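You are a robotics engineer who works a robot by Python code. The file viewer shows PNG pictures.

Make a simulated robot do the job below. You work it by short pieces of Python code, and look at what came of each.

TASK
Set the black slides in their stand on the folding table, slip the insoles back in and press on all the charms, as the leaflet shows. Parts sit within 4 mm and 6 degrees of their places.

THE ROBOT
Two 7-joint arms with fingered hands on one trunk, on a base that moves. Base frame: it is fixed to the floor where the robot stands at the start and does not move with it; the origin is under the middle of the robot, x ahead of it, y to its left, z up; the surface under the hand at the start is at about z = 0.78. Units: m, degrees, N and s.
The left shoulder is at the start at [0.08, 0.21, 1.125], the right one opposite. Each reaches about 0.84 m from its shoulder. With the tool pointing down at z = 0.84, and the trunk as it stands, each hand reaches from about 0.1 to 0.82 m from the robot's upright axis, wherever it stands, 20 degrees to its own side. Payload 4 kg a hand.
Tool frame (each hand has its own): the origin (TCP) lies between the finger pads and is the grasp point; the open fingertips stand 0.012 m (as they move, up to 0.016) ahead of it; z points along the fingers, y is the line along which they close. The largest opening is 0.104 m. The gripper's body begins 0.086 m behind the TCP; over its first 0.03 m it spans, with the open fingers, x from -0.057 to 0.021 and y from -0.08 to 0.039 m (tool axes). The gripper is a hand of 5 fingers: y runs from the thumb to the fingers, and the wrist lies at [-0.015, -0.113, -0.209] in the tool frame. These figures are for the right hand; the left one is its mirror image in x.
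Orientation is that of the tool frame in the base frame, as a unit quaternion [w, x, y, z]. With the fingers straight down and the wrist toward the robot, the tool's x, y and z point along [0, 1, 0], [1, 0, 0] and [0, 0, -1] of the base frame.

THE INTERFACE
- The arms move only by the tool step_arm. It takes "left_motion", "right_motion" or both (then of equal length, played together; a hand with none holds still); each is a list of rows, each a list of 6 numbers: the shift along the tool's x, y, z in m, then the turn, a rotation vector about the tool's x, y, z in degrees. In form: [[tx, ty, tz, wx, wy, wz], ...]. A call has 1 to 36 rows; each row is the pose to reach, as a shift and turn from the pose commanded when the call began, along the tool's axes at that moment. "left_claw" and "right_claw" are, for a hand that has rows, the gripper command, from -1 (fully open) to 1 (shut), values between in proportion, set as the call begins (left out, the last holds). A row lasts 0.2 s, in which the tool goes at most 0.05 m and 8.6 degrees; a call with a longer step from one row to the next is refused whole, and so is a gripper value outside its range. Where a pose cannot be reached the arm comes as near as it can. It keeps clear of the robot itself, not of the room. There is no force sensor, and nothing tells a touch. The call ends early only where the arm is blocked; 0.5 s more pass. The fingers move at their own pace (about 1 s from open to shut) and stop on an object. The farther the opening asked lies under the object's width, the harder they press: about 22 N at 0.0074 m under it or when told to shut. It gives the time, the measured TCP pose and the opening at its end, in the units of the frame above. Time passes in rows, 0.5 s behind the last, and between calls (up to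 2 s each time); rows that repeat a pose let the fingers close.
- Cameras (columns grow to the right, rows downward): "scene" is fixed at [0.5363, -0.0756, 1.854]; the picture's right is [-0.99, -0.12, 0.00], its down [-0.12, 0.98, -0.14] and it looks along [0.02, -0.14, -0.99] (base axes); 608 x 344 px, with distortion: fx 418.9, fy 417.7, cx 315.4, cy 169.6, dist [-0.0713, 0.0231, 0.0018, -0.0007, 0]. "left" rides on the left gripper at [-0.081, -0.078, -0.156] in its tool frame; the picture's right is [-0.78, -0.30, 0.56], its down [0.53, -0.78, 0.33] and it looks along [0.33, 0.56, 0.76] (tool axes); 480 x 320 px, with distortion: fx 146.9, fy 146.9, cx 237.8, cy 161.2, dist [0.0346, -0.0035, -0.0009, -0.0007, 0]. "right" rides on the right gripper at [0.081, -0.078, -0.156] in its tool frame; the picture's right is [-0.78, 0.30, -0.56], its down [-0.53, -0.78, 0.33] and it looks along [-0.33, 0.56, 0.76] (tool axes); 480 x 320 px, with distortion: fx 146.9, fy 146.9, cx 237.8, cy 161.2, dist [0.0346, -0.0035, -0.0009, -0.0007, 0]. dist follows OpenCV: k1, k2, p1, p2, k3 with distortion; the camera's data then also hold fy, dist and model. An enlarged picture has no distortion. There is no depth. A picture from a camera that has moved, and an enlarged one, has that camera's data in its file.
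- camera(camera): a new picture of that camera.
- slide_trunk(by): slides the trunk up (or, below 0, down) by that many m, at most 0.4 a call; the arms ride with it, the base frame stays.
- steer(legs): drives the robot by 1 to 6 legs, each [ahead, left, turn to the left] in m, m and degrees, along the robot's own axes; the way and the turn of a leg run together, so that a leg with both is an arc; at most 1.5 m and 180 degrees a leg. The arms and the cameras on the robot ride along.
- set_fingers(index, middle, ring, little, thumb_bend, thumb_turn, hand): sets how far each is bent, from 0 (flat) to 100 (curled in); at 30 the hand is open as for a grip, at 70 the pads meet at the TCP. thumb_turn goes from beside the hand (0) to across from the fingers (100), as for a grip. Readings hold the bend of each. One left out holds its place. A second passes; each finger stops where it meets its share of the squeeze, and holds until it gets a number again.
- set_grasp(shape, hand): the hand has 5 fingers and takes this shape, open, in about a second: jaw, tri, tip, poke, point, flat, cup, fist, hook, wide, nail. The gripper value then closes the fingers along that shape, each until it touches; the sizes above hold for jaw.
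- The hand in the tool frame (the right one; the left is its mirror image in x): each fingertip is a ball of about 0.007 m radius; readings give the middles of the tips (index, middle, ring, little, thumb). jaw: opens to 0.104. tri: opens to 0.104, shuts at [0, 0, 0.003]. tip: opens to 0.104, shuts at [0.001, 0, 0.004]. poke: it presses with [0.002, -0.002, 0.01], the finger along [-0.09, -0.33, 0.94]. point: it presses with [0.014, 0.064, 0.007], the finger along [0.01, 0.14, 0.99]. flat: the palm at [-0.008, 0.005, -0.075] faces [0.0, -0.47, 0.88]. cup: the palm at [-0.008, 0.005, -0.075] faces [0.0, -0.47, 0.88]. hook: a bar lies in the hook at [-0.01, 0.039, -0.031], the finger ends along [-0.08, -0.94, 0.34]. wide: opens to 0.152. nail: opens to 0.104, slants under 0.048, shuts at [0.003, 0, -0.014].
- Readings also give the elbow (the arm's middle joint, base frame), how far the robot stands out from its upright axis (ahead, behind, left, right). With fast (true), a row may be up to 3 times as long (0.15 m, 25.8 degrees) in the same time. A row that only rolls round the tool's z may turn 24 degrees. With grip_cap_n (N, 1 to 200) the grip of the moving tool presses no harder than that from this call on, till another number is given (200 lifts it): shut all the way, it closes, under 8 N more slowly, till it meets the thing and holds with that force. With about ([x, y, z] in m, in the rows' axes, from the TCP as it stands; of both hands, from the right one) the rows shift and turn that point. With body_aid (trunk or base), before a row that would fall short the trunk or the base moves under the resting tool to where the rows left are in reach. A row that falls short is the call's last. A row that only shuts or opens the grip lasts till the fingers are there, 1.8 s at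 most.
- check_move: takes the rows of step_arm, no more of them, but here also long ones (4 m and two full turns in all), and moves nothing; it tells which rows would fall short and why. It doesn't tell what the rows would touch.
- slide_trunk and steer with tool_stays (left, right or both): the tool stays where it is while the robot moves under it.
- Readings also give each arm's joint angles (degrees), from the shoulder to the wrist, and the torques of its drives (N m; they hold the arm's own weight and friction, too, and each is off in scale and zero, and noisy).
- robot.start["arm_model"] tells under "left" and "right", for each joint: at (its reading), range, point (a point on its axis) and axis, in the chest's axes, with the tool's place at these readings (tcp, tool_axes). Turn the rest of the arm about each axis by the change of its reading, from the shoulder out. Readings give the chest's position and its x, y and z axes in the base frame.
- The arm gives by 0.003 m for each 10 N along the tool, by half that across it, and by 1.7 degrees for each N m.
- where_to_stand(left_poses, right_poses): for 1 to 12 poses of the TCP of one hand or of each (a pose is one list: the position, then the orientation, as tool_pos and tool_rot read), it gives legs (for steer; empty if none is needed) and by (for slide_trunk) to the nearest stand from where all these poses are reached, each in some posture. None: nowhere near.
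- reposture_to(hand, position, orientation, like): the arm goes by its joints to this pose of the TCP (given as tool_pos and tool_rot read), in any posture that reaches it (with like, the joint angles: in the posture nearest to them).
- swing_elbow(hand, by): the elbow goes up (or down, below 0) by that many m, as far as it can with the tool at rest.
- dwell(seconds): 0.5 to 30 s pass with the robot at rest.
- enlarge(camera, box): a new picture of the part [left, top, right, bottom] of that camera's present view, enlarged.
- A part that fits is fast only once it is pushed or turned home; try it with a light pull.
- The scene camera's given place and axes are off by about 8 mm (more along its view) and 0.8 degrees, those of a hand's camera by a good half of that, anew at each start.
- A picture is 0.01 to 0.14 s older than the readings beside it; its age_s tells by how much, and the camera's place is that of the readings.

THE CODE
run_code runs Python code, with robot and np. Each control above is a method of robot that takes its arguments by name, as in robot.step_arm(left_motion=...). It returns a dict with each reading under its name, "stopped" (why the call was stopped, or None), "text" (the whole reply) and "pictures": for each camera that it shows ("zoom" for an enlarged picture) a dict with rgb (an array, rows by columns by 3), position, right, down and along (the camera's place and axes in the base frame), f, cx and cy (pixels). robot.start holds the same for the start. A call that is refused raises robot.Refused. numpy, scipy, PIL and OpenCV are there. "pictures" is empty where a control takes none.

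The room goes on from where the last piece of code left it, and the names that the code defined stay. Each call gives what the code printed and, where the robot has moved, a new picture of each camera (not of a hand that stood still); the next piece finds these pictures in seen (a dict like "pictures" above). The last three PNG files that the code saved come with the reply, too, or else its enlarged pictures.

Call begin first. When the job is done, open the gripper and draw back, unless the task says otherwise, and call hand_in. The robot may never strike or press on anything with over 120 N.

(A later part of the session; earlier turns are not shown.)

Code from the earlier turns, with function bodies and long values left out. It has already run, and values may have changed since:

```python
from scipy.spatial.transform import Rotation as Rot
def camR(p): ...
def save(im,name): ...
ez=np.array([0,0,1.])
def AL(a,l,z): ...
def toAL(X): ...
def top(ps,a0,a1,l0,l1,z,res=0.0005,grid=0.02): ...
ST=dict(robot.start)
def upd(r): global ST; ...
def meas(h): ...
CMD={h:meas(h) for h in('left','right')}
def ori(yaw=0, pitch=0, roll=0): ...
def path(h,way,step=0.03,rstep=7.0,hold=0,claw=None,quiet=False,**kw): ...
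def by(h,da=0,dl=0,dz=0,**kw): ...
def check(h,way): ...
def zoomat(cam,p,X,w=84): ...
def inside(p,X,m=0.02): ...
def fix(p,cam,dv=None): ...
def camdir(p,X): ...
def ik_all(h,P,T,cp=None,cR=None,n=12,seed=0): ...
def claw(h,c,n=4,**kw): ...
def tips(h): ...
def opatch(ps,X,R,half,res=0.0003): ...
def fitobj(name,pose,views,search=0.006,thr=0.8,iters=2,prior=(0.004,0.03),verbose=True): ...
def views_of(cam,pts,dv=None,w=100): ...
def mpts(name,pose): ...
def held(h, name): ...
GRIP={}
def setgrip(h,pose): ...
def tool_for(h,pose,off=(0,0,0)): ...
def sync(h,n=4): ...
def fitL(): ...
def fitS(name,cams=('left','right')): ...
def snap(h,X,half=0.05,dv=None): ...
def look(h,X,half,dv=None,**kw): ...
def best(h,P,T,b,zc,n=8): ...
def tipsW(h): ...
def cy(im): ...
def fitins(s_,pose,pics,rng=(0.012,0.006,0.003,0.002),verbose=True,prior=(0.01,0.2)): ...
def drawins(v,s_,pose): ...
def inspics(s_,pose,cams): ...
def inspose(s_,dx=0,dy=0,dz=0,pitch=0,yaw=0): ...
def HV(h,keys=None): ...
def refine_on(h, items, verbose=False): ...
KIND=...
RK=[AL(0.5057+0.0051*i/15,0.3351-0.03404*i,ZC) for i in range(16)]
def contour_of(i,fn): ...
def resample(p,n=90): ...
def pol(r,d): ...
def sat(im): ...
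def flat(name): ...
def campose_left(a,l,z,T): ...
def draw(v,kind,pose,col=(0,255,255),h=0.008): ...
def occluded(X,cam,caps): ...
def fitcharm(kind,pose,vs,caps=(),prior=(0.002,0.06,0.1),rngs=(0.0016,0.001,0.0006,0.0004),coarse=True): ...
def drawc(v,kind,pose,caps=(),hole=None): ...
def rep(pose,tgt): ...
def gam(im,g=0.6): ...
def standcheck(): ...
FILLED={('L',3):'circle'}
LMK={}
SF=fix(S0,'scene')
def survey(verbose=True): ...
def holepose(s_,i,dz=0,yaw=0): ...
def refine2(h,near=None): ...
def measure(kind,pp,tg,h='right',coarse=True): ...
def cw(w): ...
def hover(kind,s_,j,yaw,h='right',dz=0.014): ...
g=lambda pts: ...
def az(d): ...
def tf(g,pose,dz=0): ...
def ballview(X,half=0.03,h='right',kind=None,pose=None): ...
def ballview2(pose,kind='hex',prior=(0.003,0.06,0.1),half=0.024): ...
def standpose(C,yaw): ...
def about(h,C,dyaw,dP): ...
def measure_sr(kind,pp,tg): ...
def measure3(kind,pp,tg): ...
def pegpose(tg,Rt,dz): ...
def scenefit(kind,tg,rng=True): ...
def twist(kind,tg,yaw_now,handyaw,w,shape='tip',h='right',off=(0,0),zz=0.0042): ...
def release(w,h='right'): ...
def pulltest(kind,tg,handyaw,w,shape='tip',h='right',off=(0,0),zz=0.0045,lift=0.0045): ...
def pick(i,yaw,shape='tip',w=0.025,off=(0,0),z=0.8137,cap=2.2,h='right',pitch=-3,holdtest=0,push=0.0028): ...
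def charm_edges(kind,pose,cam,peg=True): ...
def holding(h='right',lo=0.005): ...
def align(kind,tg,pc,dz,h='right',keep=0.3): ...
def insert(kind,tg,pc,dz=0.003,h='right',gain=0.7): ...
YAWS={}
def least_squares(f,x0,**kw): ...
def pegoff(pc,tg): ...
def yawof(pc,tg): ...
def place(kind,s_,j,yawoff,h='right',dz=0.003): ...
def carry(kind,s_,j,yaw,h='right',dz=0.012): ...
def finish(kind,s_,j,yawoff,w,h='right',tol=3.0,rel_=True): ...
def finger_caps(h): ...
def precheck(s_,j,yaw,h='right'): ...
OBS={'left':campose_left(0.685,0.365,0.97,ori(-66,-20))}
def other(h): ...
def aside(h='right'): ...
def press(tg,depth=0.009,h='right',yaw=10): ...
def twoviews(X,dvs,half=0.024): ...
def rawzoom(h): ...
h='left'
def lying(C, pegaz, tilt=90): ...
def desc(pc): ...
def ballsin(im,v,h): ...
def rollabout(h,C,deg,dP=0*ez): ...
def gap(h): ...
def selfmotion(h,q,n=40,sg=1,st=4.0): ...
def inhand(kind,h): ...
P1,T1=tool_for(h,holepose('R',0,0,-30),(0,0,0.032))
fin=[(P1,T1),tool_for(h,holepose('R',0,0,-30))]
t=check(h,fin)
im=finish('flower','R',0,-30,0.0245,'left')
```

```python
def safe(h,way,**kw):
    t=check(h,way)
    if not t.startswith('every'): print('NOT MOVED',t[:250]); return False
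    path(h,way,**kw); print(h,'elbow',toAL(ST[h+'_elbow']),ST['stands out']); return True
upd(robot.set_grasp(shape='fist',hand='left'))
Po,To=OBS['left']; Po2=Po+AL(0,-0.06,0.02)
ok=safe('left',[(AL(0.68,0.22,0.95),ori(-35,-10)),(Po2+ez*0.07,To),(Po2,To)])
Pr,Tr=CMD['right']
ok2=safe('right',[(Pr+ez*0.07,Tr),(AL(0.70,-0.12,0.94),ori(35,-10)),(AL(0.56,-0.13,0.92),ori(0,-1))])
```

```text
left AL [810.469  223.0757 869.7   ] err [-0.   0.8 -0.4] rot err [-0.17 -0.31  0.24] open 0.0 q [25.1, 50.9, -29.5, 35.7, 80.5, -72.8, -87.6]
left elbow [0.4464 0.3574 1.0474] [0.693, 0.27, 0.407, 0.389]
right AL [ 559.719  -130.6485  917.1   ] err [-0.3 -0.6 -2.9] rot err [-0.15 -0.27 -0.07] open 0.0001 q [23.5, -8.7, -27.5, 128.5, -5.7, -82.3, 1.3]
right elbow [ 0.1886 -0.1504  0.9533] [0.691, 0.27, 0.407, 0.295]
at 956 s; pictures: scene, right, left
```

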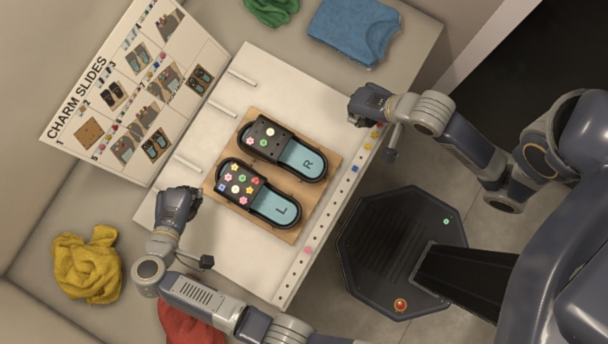

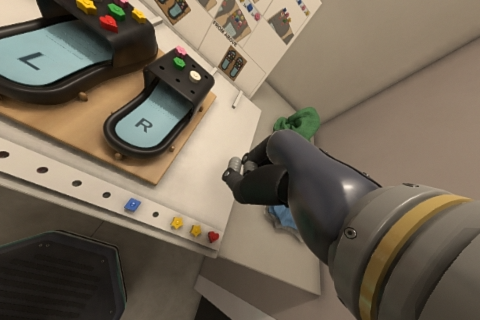

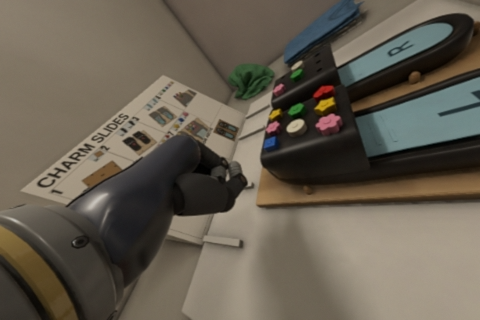

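```python
ACT='right'; h='right'
z1=robot.enlarge(camera='scene',box=[150,50,251,107])['pictures']['zoom']['rgb']
z2=robot.enlarge(camera='scene',box=[110,85,211,142])['pictures']['zoom']['rgb']
from PIL import Image
save(np.array(Image.fromarray(z1).rotate(-62,expand=True,resample=Image.BICUBIC).resize((1100,1200))),'a.png')
save(np.array(Image.fromarray(z2).rotate(-62,expand=True,resample=Image.BICUBIC).resize((1100,1200))),'b.png')
```

```text
at 956 s; pictures: a.png, b.png
```

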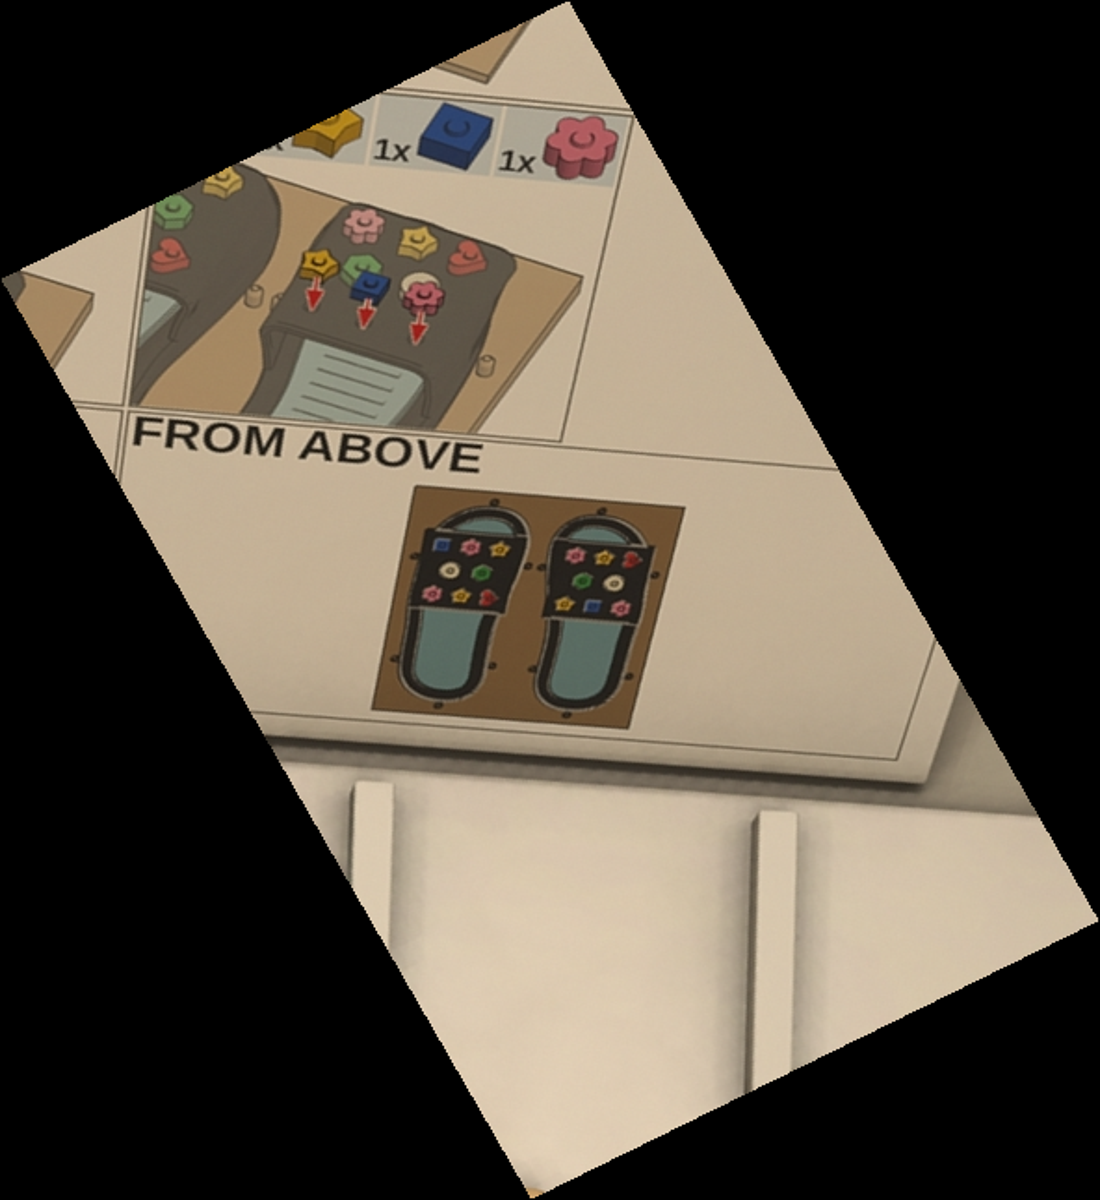

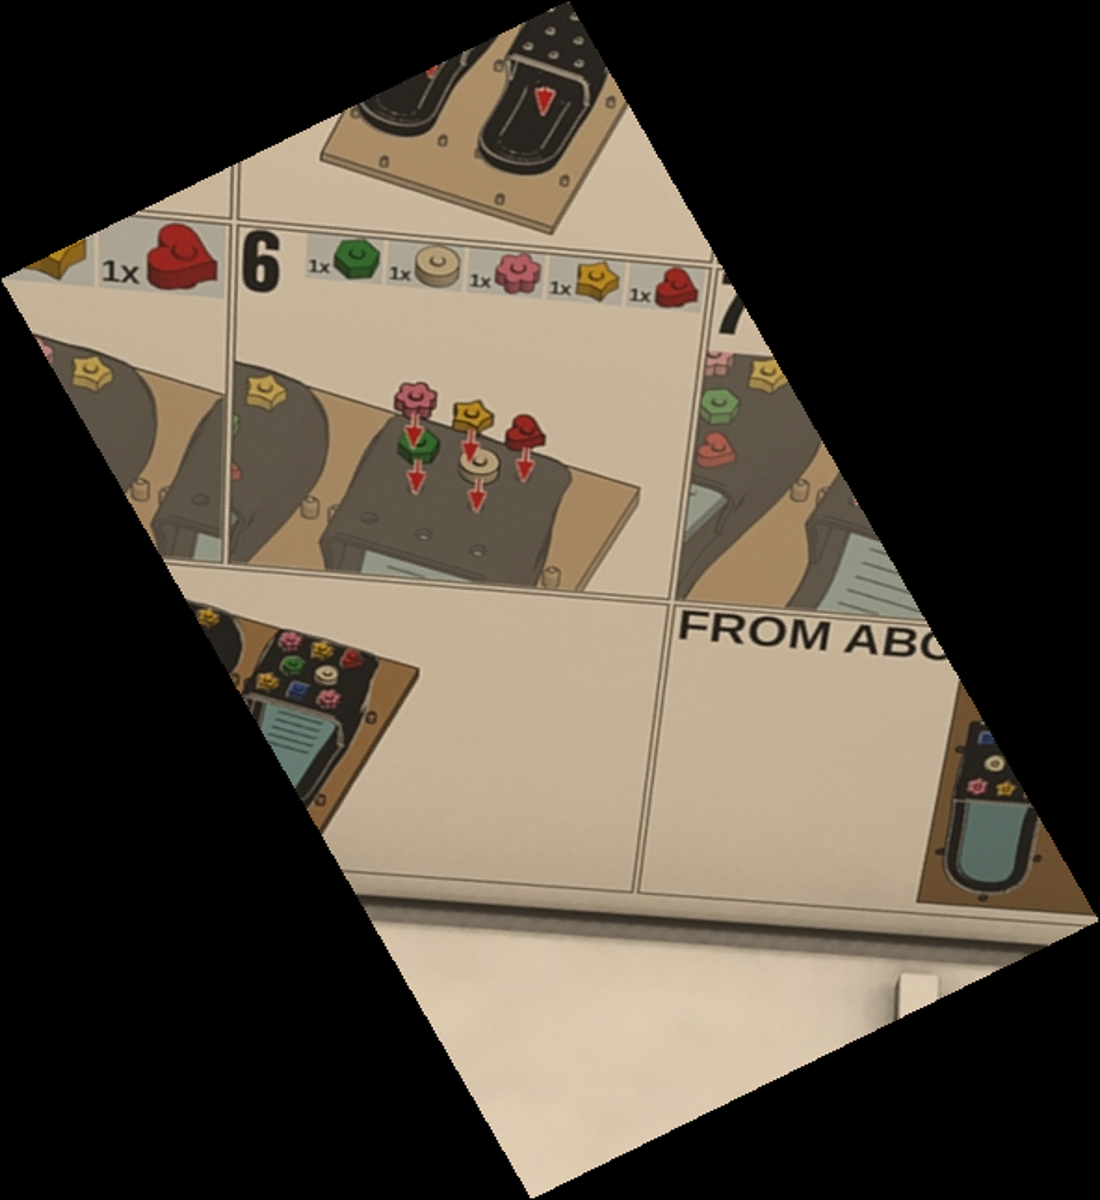

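```python
T_=ori(-17.4,-1); t=check(h,[(RK[14]*[1,1,0]+ez*0.92,T_),(RK[14]*[1,1,0]+ez*0.812,T_)]); print(KIND[14],t[:100])
if t.startswith('every'):
    im=pick(14,-18,shape='tri',w=0.018,off=(0,-0.0016),pitch=-1.0); print(gap(h),tipsW(h)[[0,1,4]],toAL(ST['right_elbow']),ST['right_joint angles'],ST['stands out'])
    save(im,'a.png')
```

```text
star every row is in reach
right fingertips at the last pose, as now bent (base frame): [[0.411, -0.325, 
sync right [-1.1327 -1.3089 -1.8667] [-0.0427 -0.1081  0.0965]
pick corr [-0.52 -1.38  0.  ] e 0.12 open 0.0168 [ 0.0896 -0.1099  1.0022]
right AL [ 510.2134 -140.1793  812.9   ] err [ 1.7  1.8 -0.8] rot err [-0.05 -0.12  0.11] open 0.0168 q [22.3, -31.4, -24.2, 119.1, -24.7, -53.6, 20.3]
closed 0.0094 [[8.6, 11.7, 4.0], [-8.9, 13.3, 3.8], [-0.5, -13.1, 3.2]]
right AL [ 509.6832 -141.7184  813.4   ] err [1.2 0.2 2.5] rot err [-0.12 -0.37 -0.04] open 0.0095 q [22.3, -31.4, -24.1, 118.9, -24.7, -53.1, 20.4]
in hand 0.0093 e 0.08 top off [ 0.37 -2.09 -1.56] peg off [ 0.62 -1.77] yaw,pitch,roll [ 0.2 -1.2  1.5]
10.8 [[ 522.7547 -136.6034  812.8153]
 [ 519.2816 -153.9615  812.9379]
 [ 496.3568 -137.8359  813.1661]] [ 0.0907 -0.1077  1.0035] [22.3, -31.3, -24.3, 119.6, -24.6, -54.2, 20.2] [0.691, 0.27, 0.407, 0.294]
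at 966 s; pictures: scene, right, a.png
```

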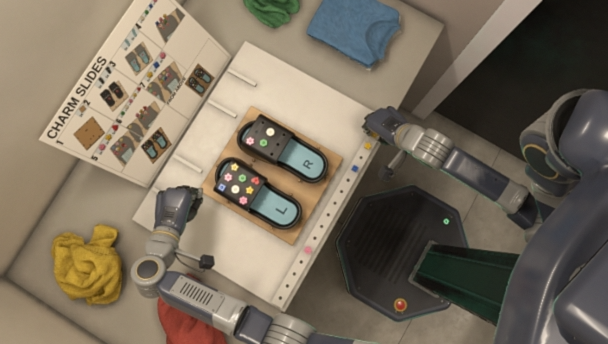

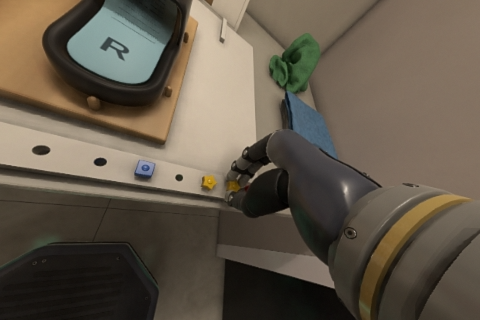

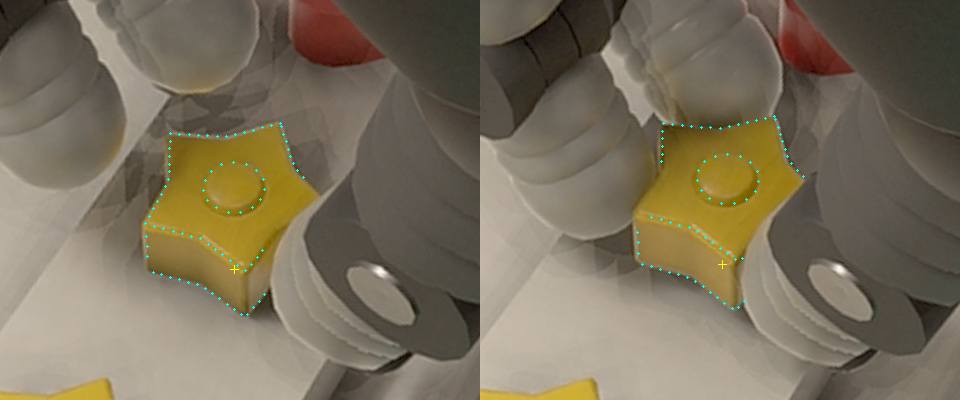

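```python
def bring(kind,j,yawoff,h='right',via=None):
    g0=gap(h); by(h,dz=0.009,step=0.002,quiet=True); holding(h,g0/1000-0.0012)
    P,T=CMD[h]; P1,T1=tool_for(h,holepose('R',j,0,yawoff),(0,0,0.032)); fin=[(P1,T1),tool_for(h,holepose('R',j,0,yawoff))]
    c=toAL(P); Tm=T@Rot.from_rotvec(Rot.from_matrix(T.T@T1).as_rotvec()*0.25).as_matrix()
    way=[(AL(c[0]+0.012,c[1],0.85),T),(AL(c[0]+0.04,c[1],0.918),Tm)]+(via or [])
    t=check(h,way+fin); print(t[:200] if not t.startswith('every') else 'reach ok')
    if not t.startswith('every'): return None,None
    path(h,way,step=0.012,rstep=4,quiet=True); print(gap(h),toAL(ST[h+'_elbow']),ST['stands out']); holding(h,g0/1000-0.0012)
    path(h,[fin[0]],step=0.014,rstep=4,quiet=True); print(gap(h),toAL(ST[h+'_elbow'])); holding(h,g0/1000-0.0012)
    return place(kind,'R',j,yawoff,h)
tg,pc=bring('star',1,18)
```

```text
reach ok
10.8 [ 0.1788 -0.1474  0.9571] [0.691, 0.27, 0.407, 0.295]
10.8 [ 0.4299 -0.1798  1.0036]
right AL [759.3336  16.6658 899.1   ] err [1.5 1.3 0.3] rot err [-0.12 -0.02 -0.49] open 0.0093 q [0.8, 37.7, -38.4, 77.3, -0.1, -76.7, 37.9]
[lm 4 0 e 0.12] top off [ 2.37 -0.47 11.77] peg off [ 2.85 -0.25] yaw,pitch,roll [ 0.1 -2.5  0.2]
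[lm 4 0 e 0.11] top off [-1.68 -0.3   7.22] peg off [-1.73 -0.49] yaw,pitch,roll [-1.6  0.5 -0.8]
[lm 4 0 e 0.11] top off [-0.09 -0.62  7.46] peg off [-0.1  -0.71] yaw,pitch,roll [-0.   0.2 -0.4]
right AL [758.8352  16.5582 892.3   ] err [1.8 0.  0.9] rot err [-0.15  0.12 -0.45] open 0.0093 q [0.7, 37.8, -38.2, 76.2, 1.3, -76.1, 36.2]
[lm 4 0 e 0.11] top off [-0.21 -0.57  3.96] peg off [-0.22 -1.07] yaw,pitch,roll [ 1.6  0.9 -2.2]
at 979 s; pictures: scene, right, a.png
```

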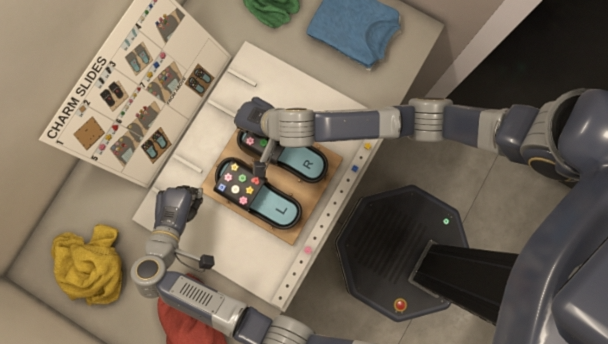

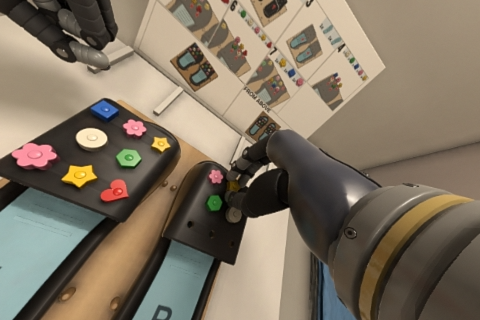

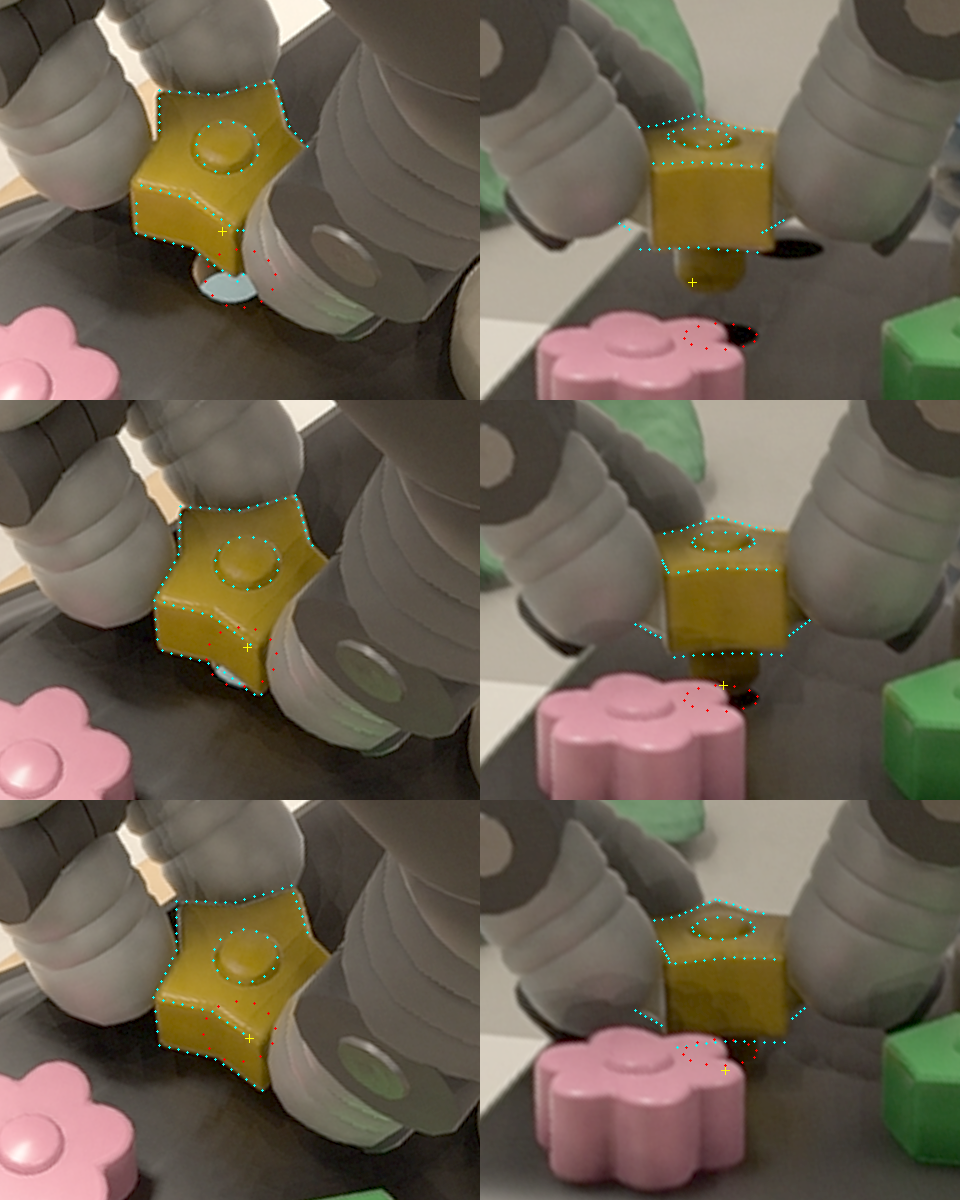

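```python
by(h,dz=-0.0015,step=0.0008,hold=1,quiet=True); print(gap(h))
pc,im=measure('star',(pc[0]-ez*0.0012,pc[1]),tg,h); save(im,'a.png')
```

```text
10.8
[lm 4 0 e 0.09] top off [0.03 1.61 2.92] peg off [-0.17  1.01] yaw,pitch,roll [ 0.1  1.8 -2.4]
at 979 s; pictures: scene, a.png
```

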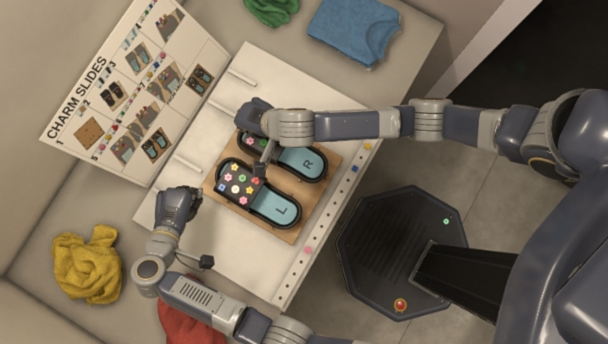

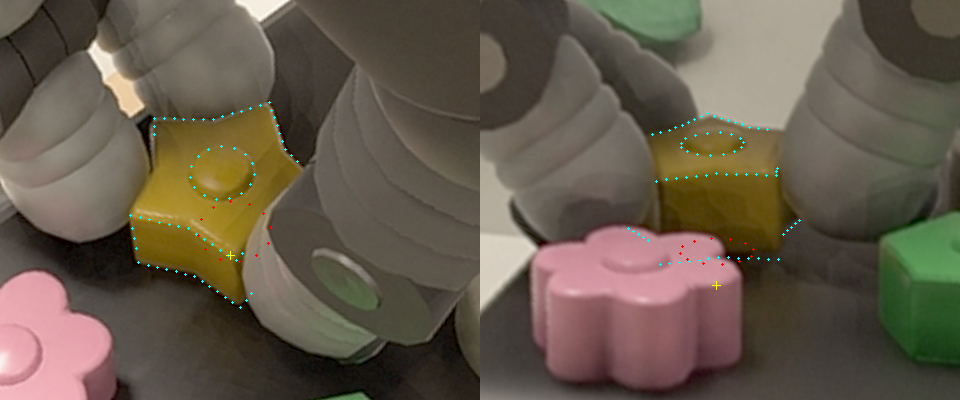

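```python
im=finish('star','R',1,18,0.0185,'right'); print(im.shape); save(im,'a.png')
```

```text
open 0.02 [lm 4 0 e 0.10] top off [-0.3   1.29  0.59] peg off [-0.24  0.81] yaw,pitch,roll [ 3.   0.6 -2.3]
[lm 4 0 e 0.09] top off [ 0.49 -0.47 -0.06] peg off [ 0.55 -1.06] yaw,pitch,roll [ 2.2  0.7 -2.8]
scene: star off [-0.18  0.08] yaw 3.9 e 0.06
NOT PRESSED
(400, 1360, 3)
at 984 s; pictures: scene, right, a.png
```

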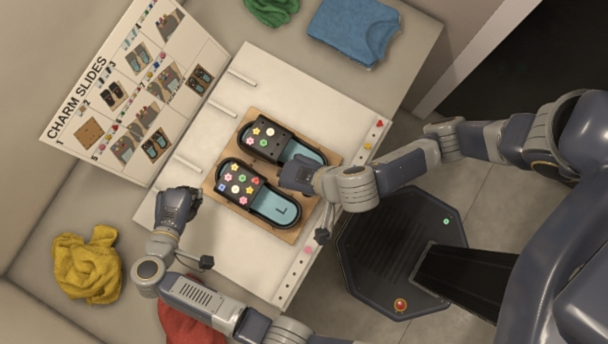

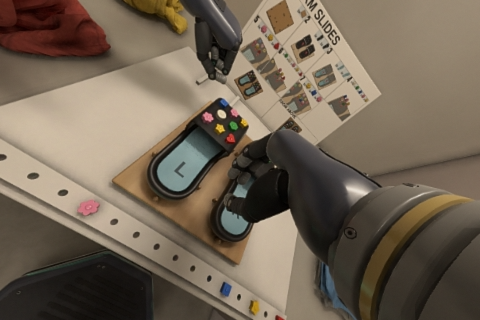

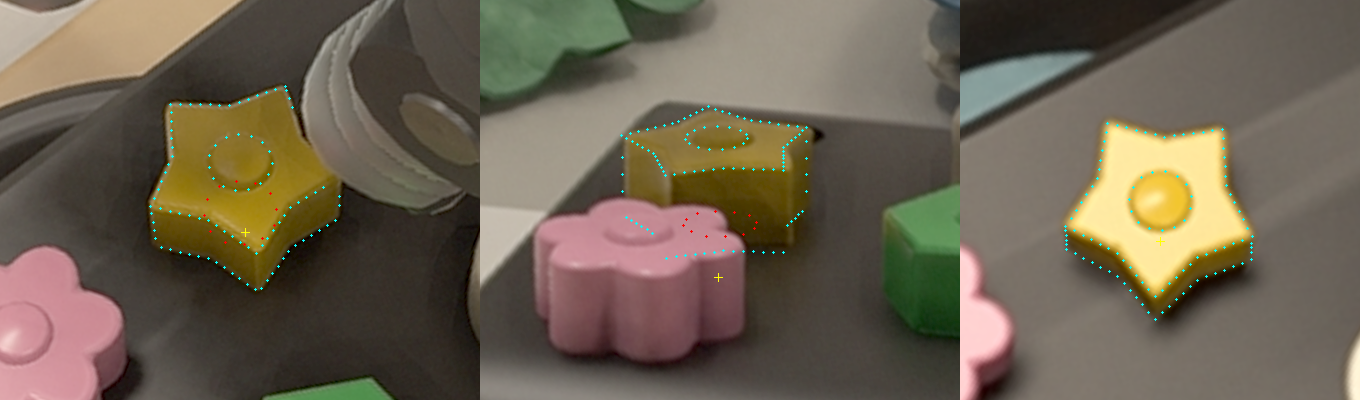

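```python
tg=holepose('R',1,0,18)
pc,im=twist('star',tg,3.9,0,0.018,'tri',h,off=(0,-0.0016)); print(gap(h)); save(im,'a.png')
```

```text
sync right [ 1.7277 -0.139  -0.1108] [ 0.2082  0.1544 -0.0083]
right AL [758.1693  15.8325 889.2   ] err [ 0.3 -0.4  1.1] rot err [-0.13 -0.42 -0.01] open 0.0188 q [2.2, 35.5, -38.9, 78.0, 0.5, -72.6, 33.9]
[lm 4 0 e 0.10] top off [-0.75  0.05  0.29] peg off [-0.13 -0.29] yaw,pitch,roll [ 3.8 -2.1 -2.6]
[lm 4 0 e 0.15] top off [-0.86 -0.45  0.07] peg off [-0.78 -1.08] yaw,pitch,roll [ 4.   0.8 -2.9]
10.8
at 993 s; pictures: scene, right, a.png
```

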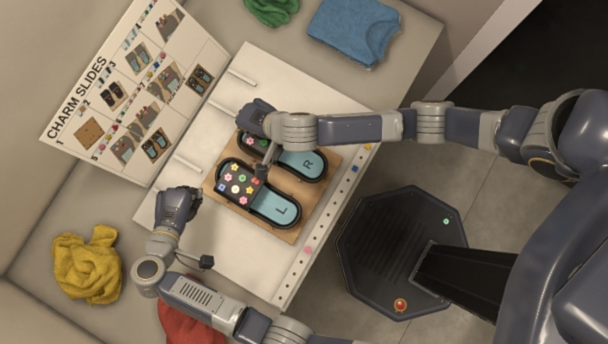

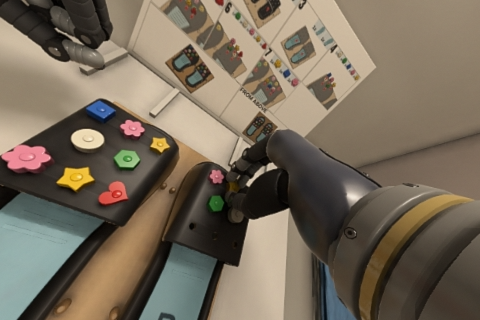

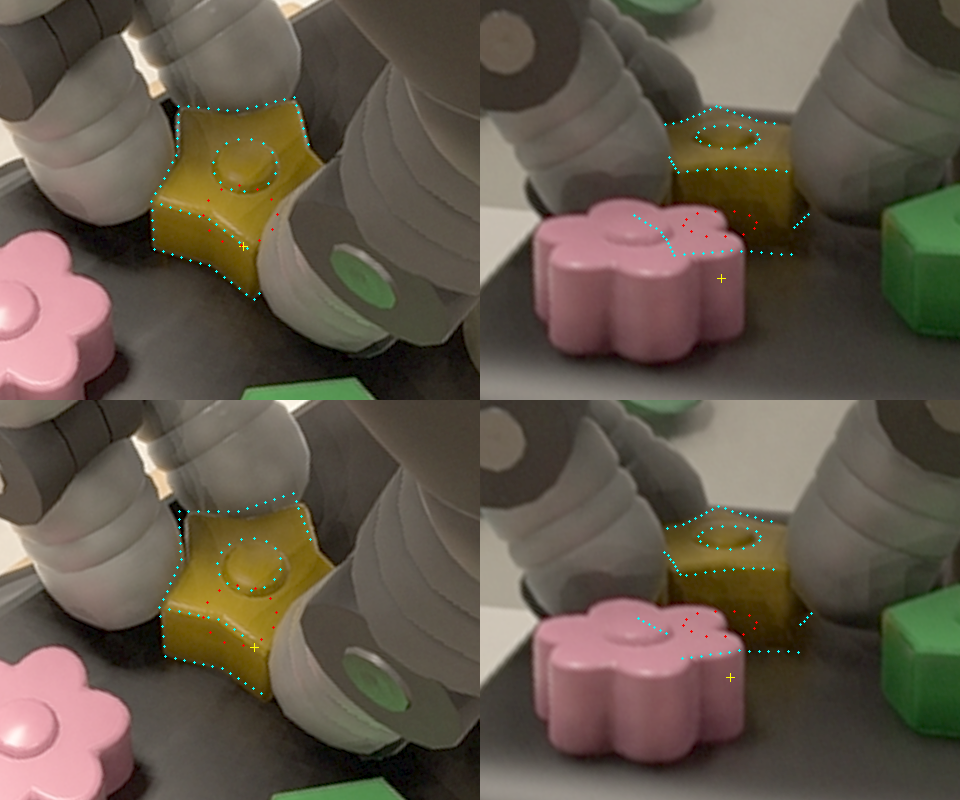

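```python
im=finish('star','R',1,18,0.0185,'right'); print(im.shape); save(im,'a.png')
```

```text
open 0.0189 [lm 4 0 e 0.11] top off [-1.06 -0.09  0.22] peg off [-0.92 -0.68] yaw,pitch,roll [ 1.8  0.3 -2.9]
[lm 4 0 e 0.11] top off [-2.04  0.78  0.66] peg off [-1.5   0.35] yaw,pitch,roll [ 1.9 -1.7 -2.8]
scene: star off [0.12 0.19] yaw 1.9 e 0.05
sync right [-1.3105  0.3862  0.3859] [ 0.1501 -0.1752  0.0634]
right AL [760.2786  14.2416 893.9   ] err [1.3 0.4 8.4] rot err [-0.06 -1.09  0.1 ] open 0.0002 q [7.6, 29.7, -41.5, 83.3, -1.6, -62.1, 28.0]
survey L [697.7 145.3] -0.02 seen 1 miss [] shift [ 0.37 -0.08]
survey R [700.9  16.4] 0.36 seen 3 miss [('R', 2), 'iR'] shift [1.7  0.31]
scene: star off [ 0.03 -0.05] yaw 2.1 e 0.05
PRESSED R 1 star
(400, 1600, 3)
at 1011 s; pictures: scene, right, a.png
```

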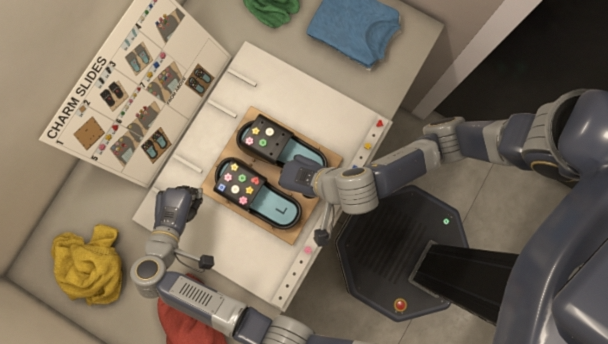

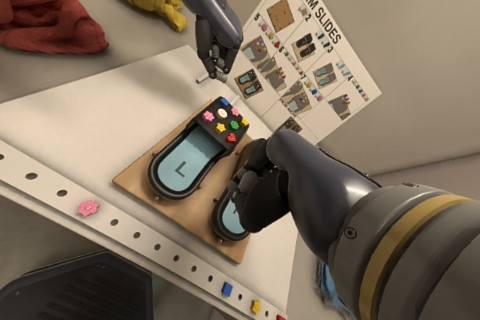

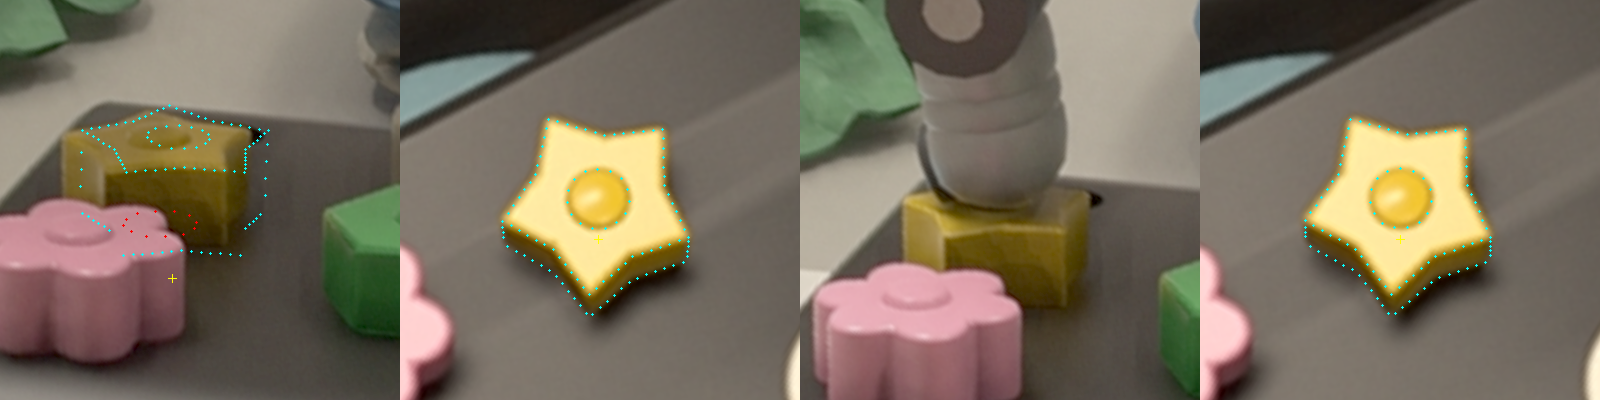

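```python
YAWS[('L',3)]=0; YAWS[('L',4)]=30
_ref2=refine2
def refine2(h,near=None):
    dv,n=_ref2(h,near)
    if n>=3 or near is None: return dv,n
    p=robot.camera(camera=h)['pictures'][h]; pf=fix(p,h); ob=[]; caps=finger_caps(ACT) if ST[ACT+'_shape'] in('tip','tri') else []
    ks=sorted([k for k in FILLED if np.linalg.norm((LMK[k][0]-near)[:2])>0.01],key=lambda k:np.linalg.norm(LMK[k][0]-near))[:6]
    for k in ks:
        tg=holepose(k[0],k[1],0,YAWS[k])
        if not inside(pf,tg[0],0.012) or (len(caps) and occluded(tg[0][None],pf['position'],caps)[0]): continue
        v=look(h,tg[0]-ez*0.003,0.02,W=400,H=400)
        try: pc,e=fitcharm(FILLED[k],tg,[v],caps,prior=(0.002,0.005,0.05))
        except Exception: continue
        d=pc[0]-pf['position']; d/=np.linalg.norm(d); off=np.linalg.norm(np.cross(d,tg[0]-pf['position']))
        if e<0.13 and off<0.003: ob.append((tg[0],camdir(pf,pc[0])))
    if len(ob)<2: return dv,n
    def f(x):
        q=fix(p,h,x); r=[np.cross(camR(q)@(X-q['position']),d)/0.0003 for X,d in ob]
        return np.concatenate(r+[x/np.array([0.0007]*3+[0.0015]*3)])
    s=least_squares(f,np.zeros(6),x_scale=0.001,loss='cauchy')
    return s.x,100+len(ob)
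print(refine2('right',holepose('R',2)[0]))
T_=ori(-42.4,-1); way=[(AL(0.56,-0.13,0.92),ori(-15,-1)),(RK[15]*[1,1,0]+ez*0.92,T_),(RK[15]*[1,1,0]+ez*0.812,T_)]
print(check(h,way)[:250])
for q,mg,e in ik_all(h,*way[-1]): print(np.round(q),round(mg),e)
print(ST['right_joint angles'],toAL(ST['right_elbow']))
```

```text
(array([-0.    , -0.0002, -0.    , -0.0004,  0.    ,  0.    ]), 105)
every row is in reach
right fingertips at the last pose, as now bent (base frame): [[0.401, -0.364, 0.809], [0.389, -0.363, 0.859], [0.373, -0.367, 0.867], [0.362, -0.371, 0.874], [0.403, -0.358, 0.853]]
[ 22. -25. -28. 116. -40. -67.  51.] 31 [ 0.1158 -0.1207  0.985 ]
[-88.  66. 139. 116. -30. -27. -17.] 8 [0.2498 0.1142 1.1383]
[  74.   46. -135.  116.   -5.  -94.  110.] 12 [ 0.3038 -0.3856  1.0498]
[-78. -30.  37. 116. -20. -89.  88.] 26 [ 0.2073 -0.3247  0.9976]
[  -5.  -22.  -10.  116.  144.   74. -120.] 20 [ 0.1259 -0.1817  0.9767]
[ -3. -22. -12. 116. -36. -74.  60.] 31 [ 0.1249 -0.1779  0.977 ]
[ 44. -32. -39. 116. -43. -59.  40.] 31 [ 0.1186 -0.0553  1.0035]
[-26. -21.   4. 116. -33. -78.  67.] 31 [ 0.1386 -0.2197  0.976 ]
[-71.  78. 147. 116.   3. -21. -66.] 0 [0.3389 0.119  1.202 ]
[-4.9, 24.2, -46.5, 103.9, -7.4, -93.0, 41.4] [ 0.3625 -0.1755  0.9695]
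at 1011 s; pictures: scene, 3321_zoom.png, 3323_zoom.png, 3325_zoom.png
```

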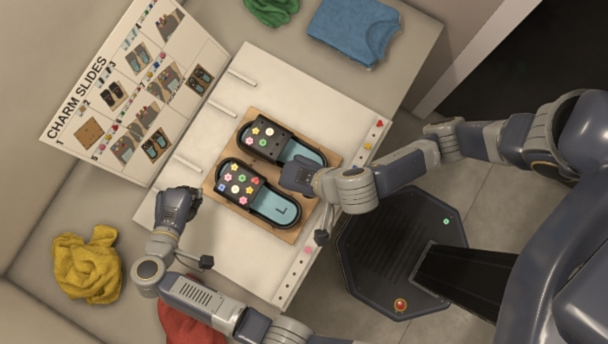

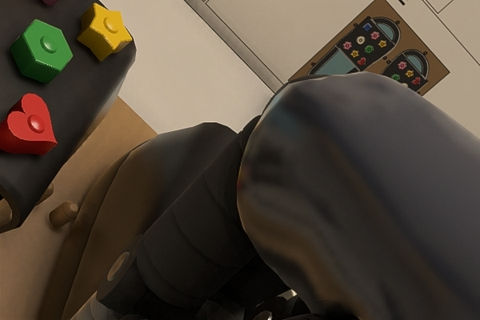

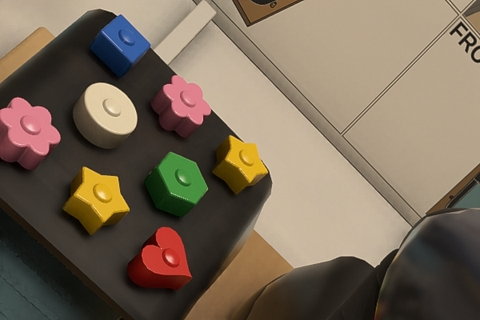

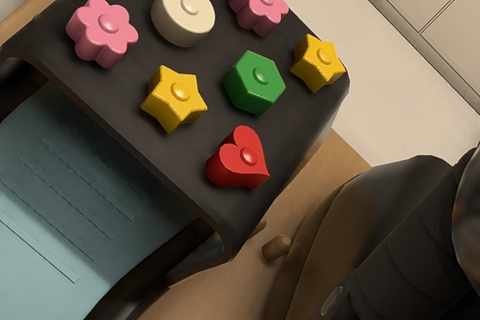

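```python
zs=[SF]+[fix(zoomat('scene',SF,AL(a,l,0.884),101),'scene') for a,l in((0.728,0.146),(0.728,0.017))]
im=top(zs,0.675,0.785,-0.045,0.205,0.884,res=0.0002,grid=0.02); save(im,'a.png')
z1=robot.enlarge(camera='scene',box=[150,50,251,107])['pictures']['zoom']['rgb']
a_=np.array(Image.fromarray(z1).rotate(-57,expand=True,resample=Image.BICUBIC)); H_,W_=a_.shape[:2]
save(np.array(Image.fromarray(a_[int(H_*0.38):int(H_*0.62),int(W_*0.32):int(W_*0.68)]).resize((1100,800),Image.BICUBIC)),'b.png')
```

```text
at 1011 s; pictures: a.png, b.png
```

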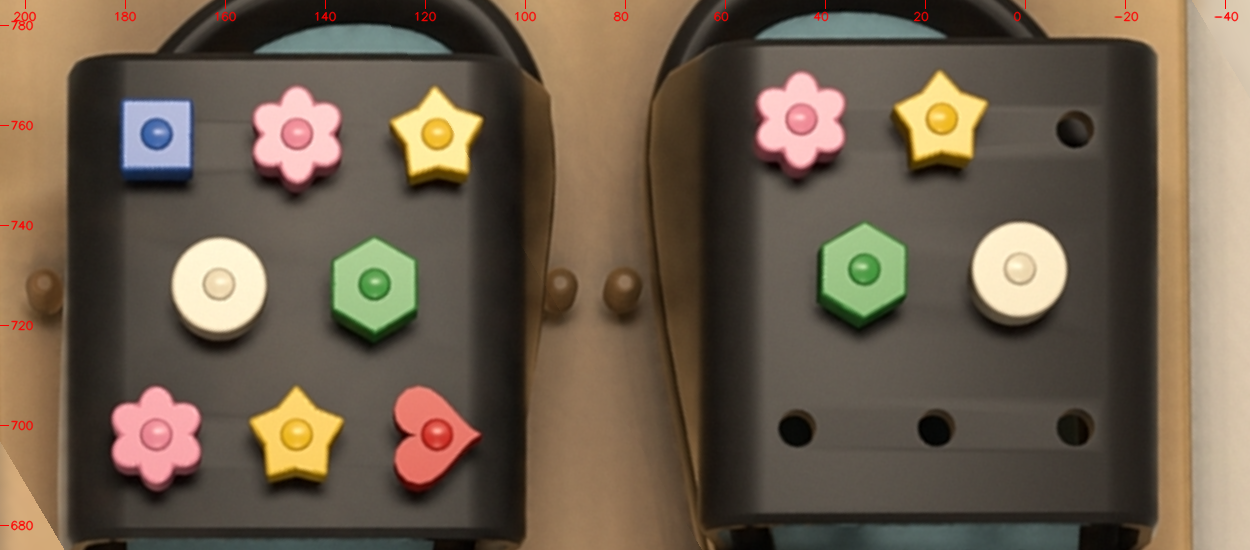

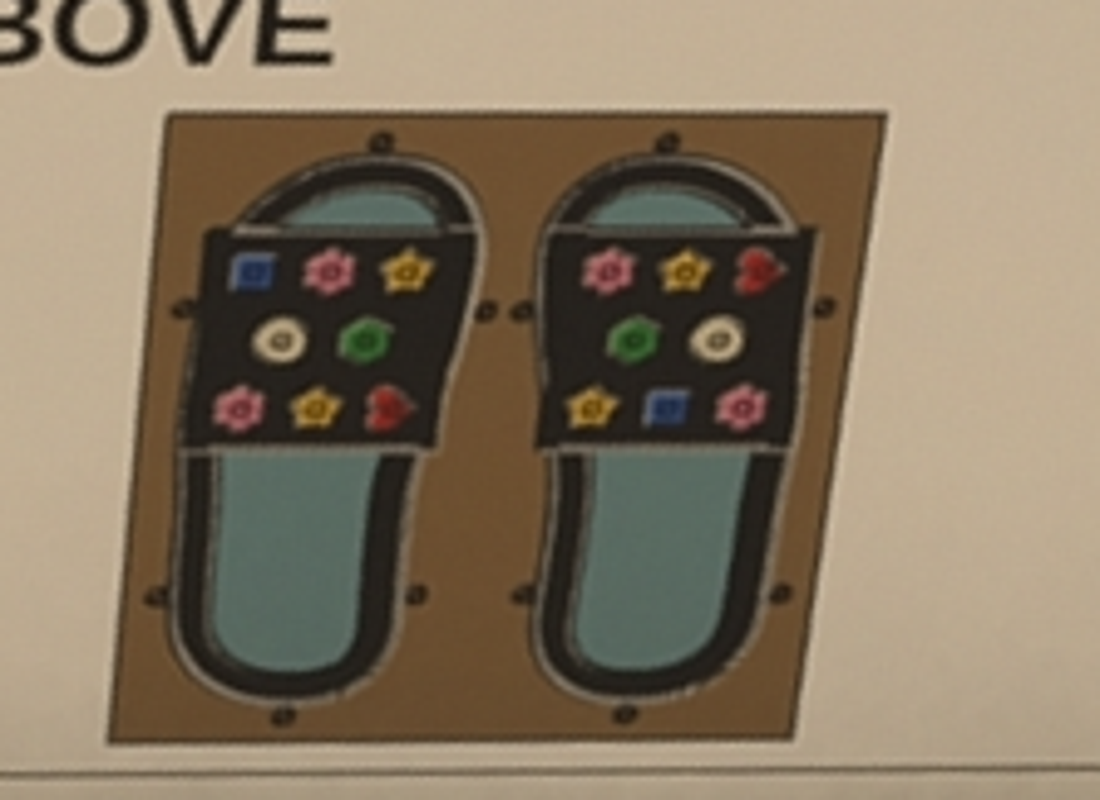

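```python
safe(h,[(AL(0.56,-0.13,0.92),ori(-15,-1))],quiet=True)
im=pick(15,-43,w=0.023,off=(-0.0013,0.0019),pitch=-1.0,z=0.8142,holdtest=4); print(gap(h),tipsW(h)[[0,4]],toAL(ST['right_elbow']),ST['right_joint angles'],ST['stands out'])
save(im,'a.png')
```

```text
right elbow [ 0.205  -0.1621  0.9491] [0.691, 0.27, 0.407, 0.291]
sync right [-0.4928  0.8406  0.7333] [-0.2013  0.3234 -0.3668]
pick corr [-0.26  0.53  0.  ] e 0.06 open 0.0222 [ 0.1153 -0.1241  0.9858]
right AL [ 512.7981 -177.2209  814.1   ] err [ 1.7  0.1 -0.1] rot err [ 0.03 -0.14  0.3 ] open 0.0237 q [21.0, -25.4, -27.1, 116.2, -39.8, -67.0, 50.6]
closed 0.0148 [[1.3, 13.0, 3.9], [-0.5, -15.7, 3.0]]
right AL [ 512.9696 -177.3645  813.8   ] err [ 1.9 -0.   2.4] rot err [-0.06 -0.21  0.3 ] open 0.0149 q [21.0, -25.4, -27.0, 116.1, -39.7, -66.8, 50.6]
in hand 0.0148 e 0.07 top off [-1.67  2.34 -1.23] peg off [-1.65  1.68] yaw,pitch,roll [-1.2 -0.  -3. ]
in hand 0.0148 e 0.07 top off [-1.75  2.52 -0.82] peg off [-1.81  1.96] yaw,pitch,roll [-1.   0.4 -2.6]
14.6 [[ 522.6118 -186.1995  812.482 ]
 [ 500.7903 -167.6773  812.5987]] [ 0.1139 -0.1245  0.9853] [20.9, -25.5, -27.4, 116.4, -40.0, -67.3, 50.7] [0.691, 0.27, 0.407, 0.293]
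at 1027 s; pictures: scene, right, a.png
```

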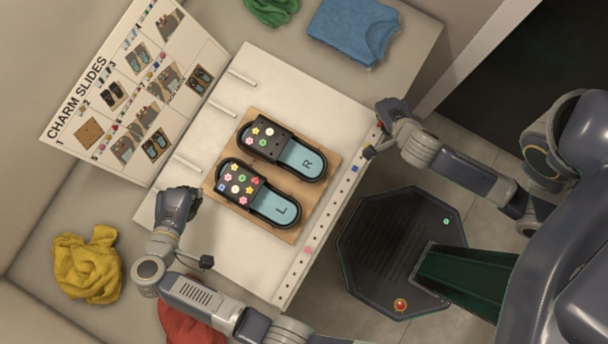

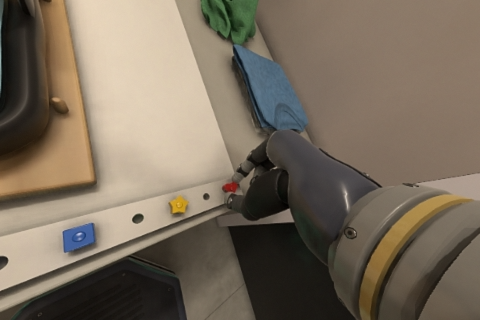

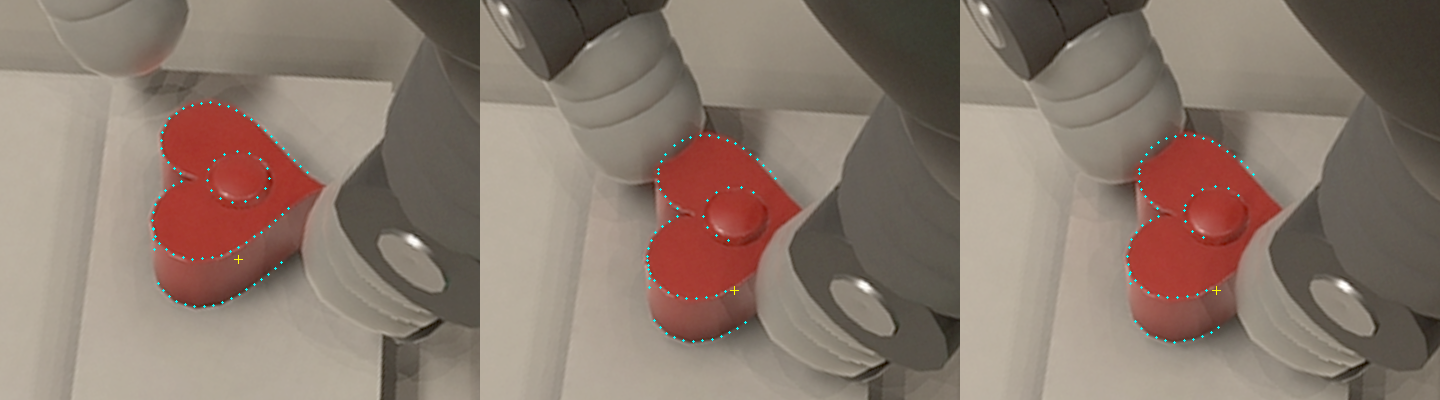

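```python
by(h,dz=0.009,step=0.002,quiet=True); print(gap(h))
safe(h,[(CMD[h][0]+AL(0.015,0.004,0.006),CMD[h][1]),(CMD[h][0]+AL(0.05,0.035,0.012),CMD[h][1])],step=0.008,quiet=True); print(gap(h))
save(inhand('heart',h),'a.png')
P1,T1=tool_for(h,holepose('R',2,0,90),(0,0,0.032)); fin=[(P1,T1),tool_for(h,holepose('R',2,0,90))]
way=[(AL(0.58,-0.125,0.918),ori(-25,-1)),(AL(0.66,-0.08,0.92),ori(10,-1))]
print(check(h,way+fin)[:250])
```

```text
13.3
right elbow [ 0.1857 -0.1568  0.9575] [0.691, 0.27, 0.407, 0.292]
14.2
gap 14.2 px shift [28.3 24.2] top off [-3.05  2.41 -0.29] peg off [-3.21  2.57] yaw,pitch,roll [2.  0.8 0.9]
every row is in reach
right fingertips at the last pose, as now bent (base frame): [[0.707, -0.308, 0.884], [0.696, -0.324, 0.939], [0.699, -0.34, 0.947], [0.703, -0.35, 0.953], [0.682, -0.32, 0.886]]
at 1031 s; pictures: scene, right, a.png
```

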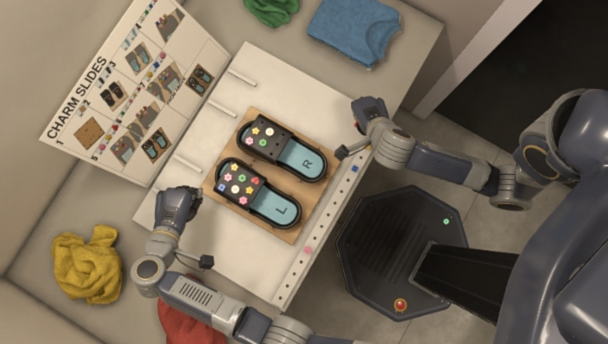

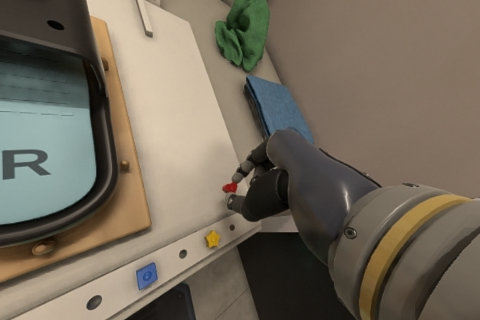

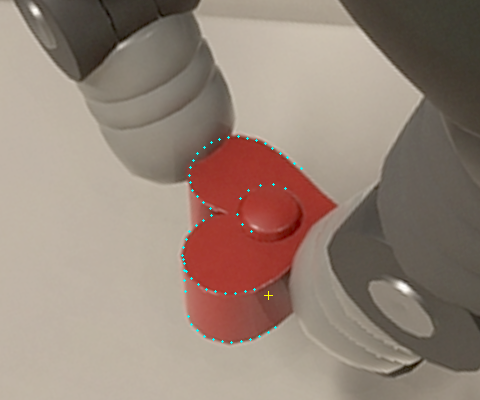

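```python
Pm,Tm=meas(h); pp=(Pm+Tm@GRIP[h][0],Tm@GRIP[h][1]); v=look(h,pp[0]-ez*0.002,0.024,W=480,H=400)
pc,e=fitcharm('heart',pp,[v],finger_caps(h),prior=(0.002,0.06,0.1)); o=v['position']; X=o+(pc[0]-o)*(pp[0][2]-o[2])/(pc[0][2]-o[2])
print(GRIP[h][0]*1000); GRIP[h]=(0.3*GRIP[h][0]+0.7*Tm.T@(X-Pm),Tm.T@pc[1]); print(GRIP[h][0]*1000)
P1,T1=tool_for(h,holepose('R',2,0,90),(0,0,0.032)); fin=[(P1,T1),tool_for(h,holepose('R',2,0,90))]
path(h,way,step=0.012,rstep=4,quiet=True); print(gap(h),toAL(ST['right_elbow'])); holding(h,0.012)
path(h,[fin[0]],step=0.012,rstep=4,quiet=True); print(gap(h),toAL(ST['right_elbow']),ST['stands out']); holding(h,0.012)
tg,pc=place('heart','R',2,90,h); print(gap(h))
```

```text
[ 1.1453 -1.5084  3.1742]
[ 1.0626 -4.3358  3.1165]
15.6 [ 0.3135 -0.2074  0.9566]
15.6 [ 0.4321 -0.2265  1.0159] [0.691, 0.27, 0.407, 0.336]
right AL [765.9332  -9.7975 900.    ] err [ 1.  -0.7  0.7] rot err [-0.   -0.43  0.3 ] open 0.0156 q [14.3, 40.3, -37.3, 72.6, 39.2, -68.5, -24.1]
[lm 4 3 e 0.08] top off [ 1.17  1.79 11.7 ] peg off [1.54 2.  ] yaw,pitch,roll [-3.2 -1.1 -1.7]
[lm 4 3 e 0.10] top off [0.19 0.82 8.32] peg off [0.38 0.95] yaw,pitch,roll [ 0.6 -0.6 -0.9]
[lm 4 3 e 0.10] top off [-0.45 -0.19  7.77] peg off [-0.36 -0.12] yaw,pitch,roll [-0.8 -0.3 -0.5]
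right AL [763.9715 -11.3047 890.2   ] err [ 0.4  0.3 -0.2] rot err [ 0.25 -0.4   0.12] open 0.0156 q [14.1, 41.4, -37.3, 69.8, 41.5, -69.4, -27.6]
[lm 4 3 e 0.10] top off [-0.16 -0.18  3.65] peg off [-0.23 -0.13] yaw,pitch,roll [ 0.2 -0.2  0.3]
13.7
at 1042 s; pictures: scene, right, a.png
```

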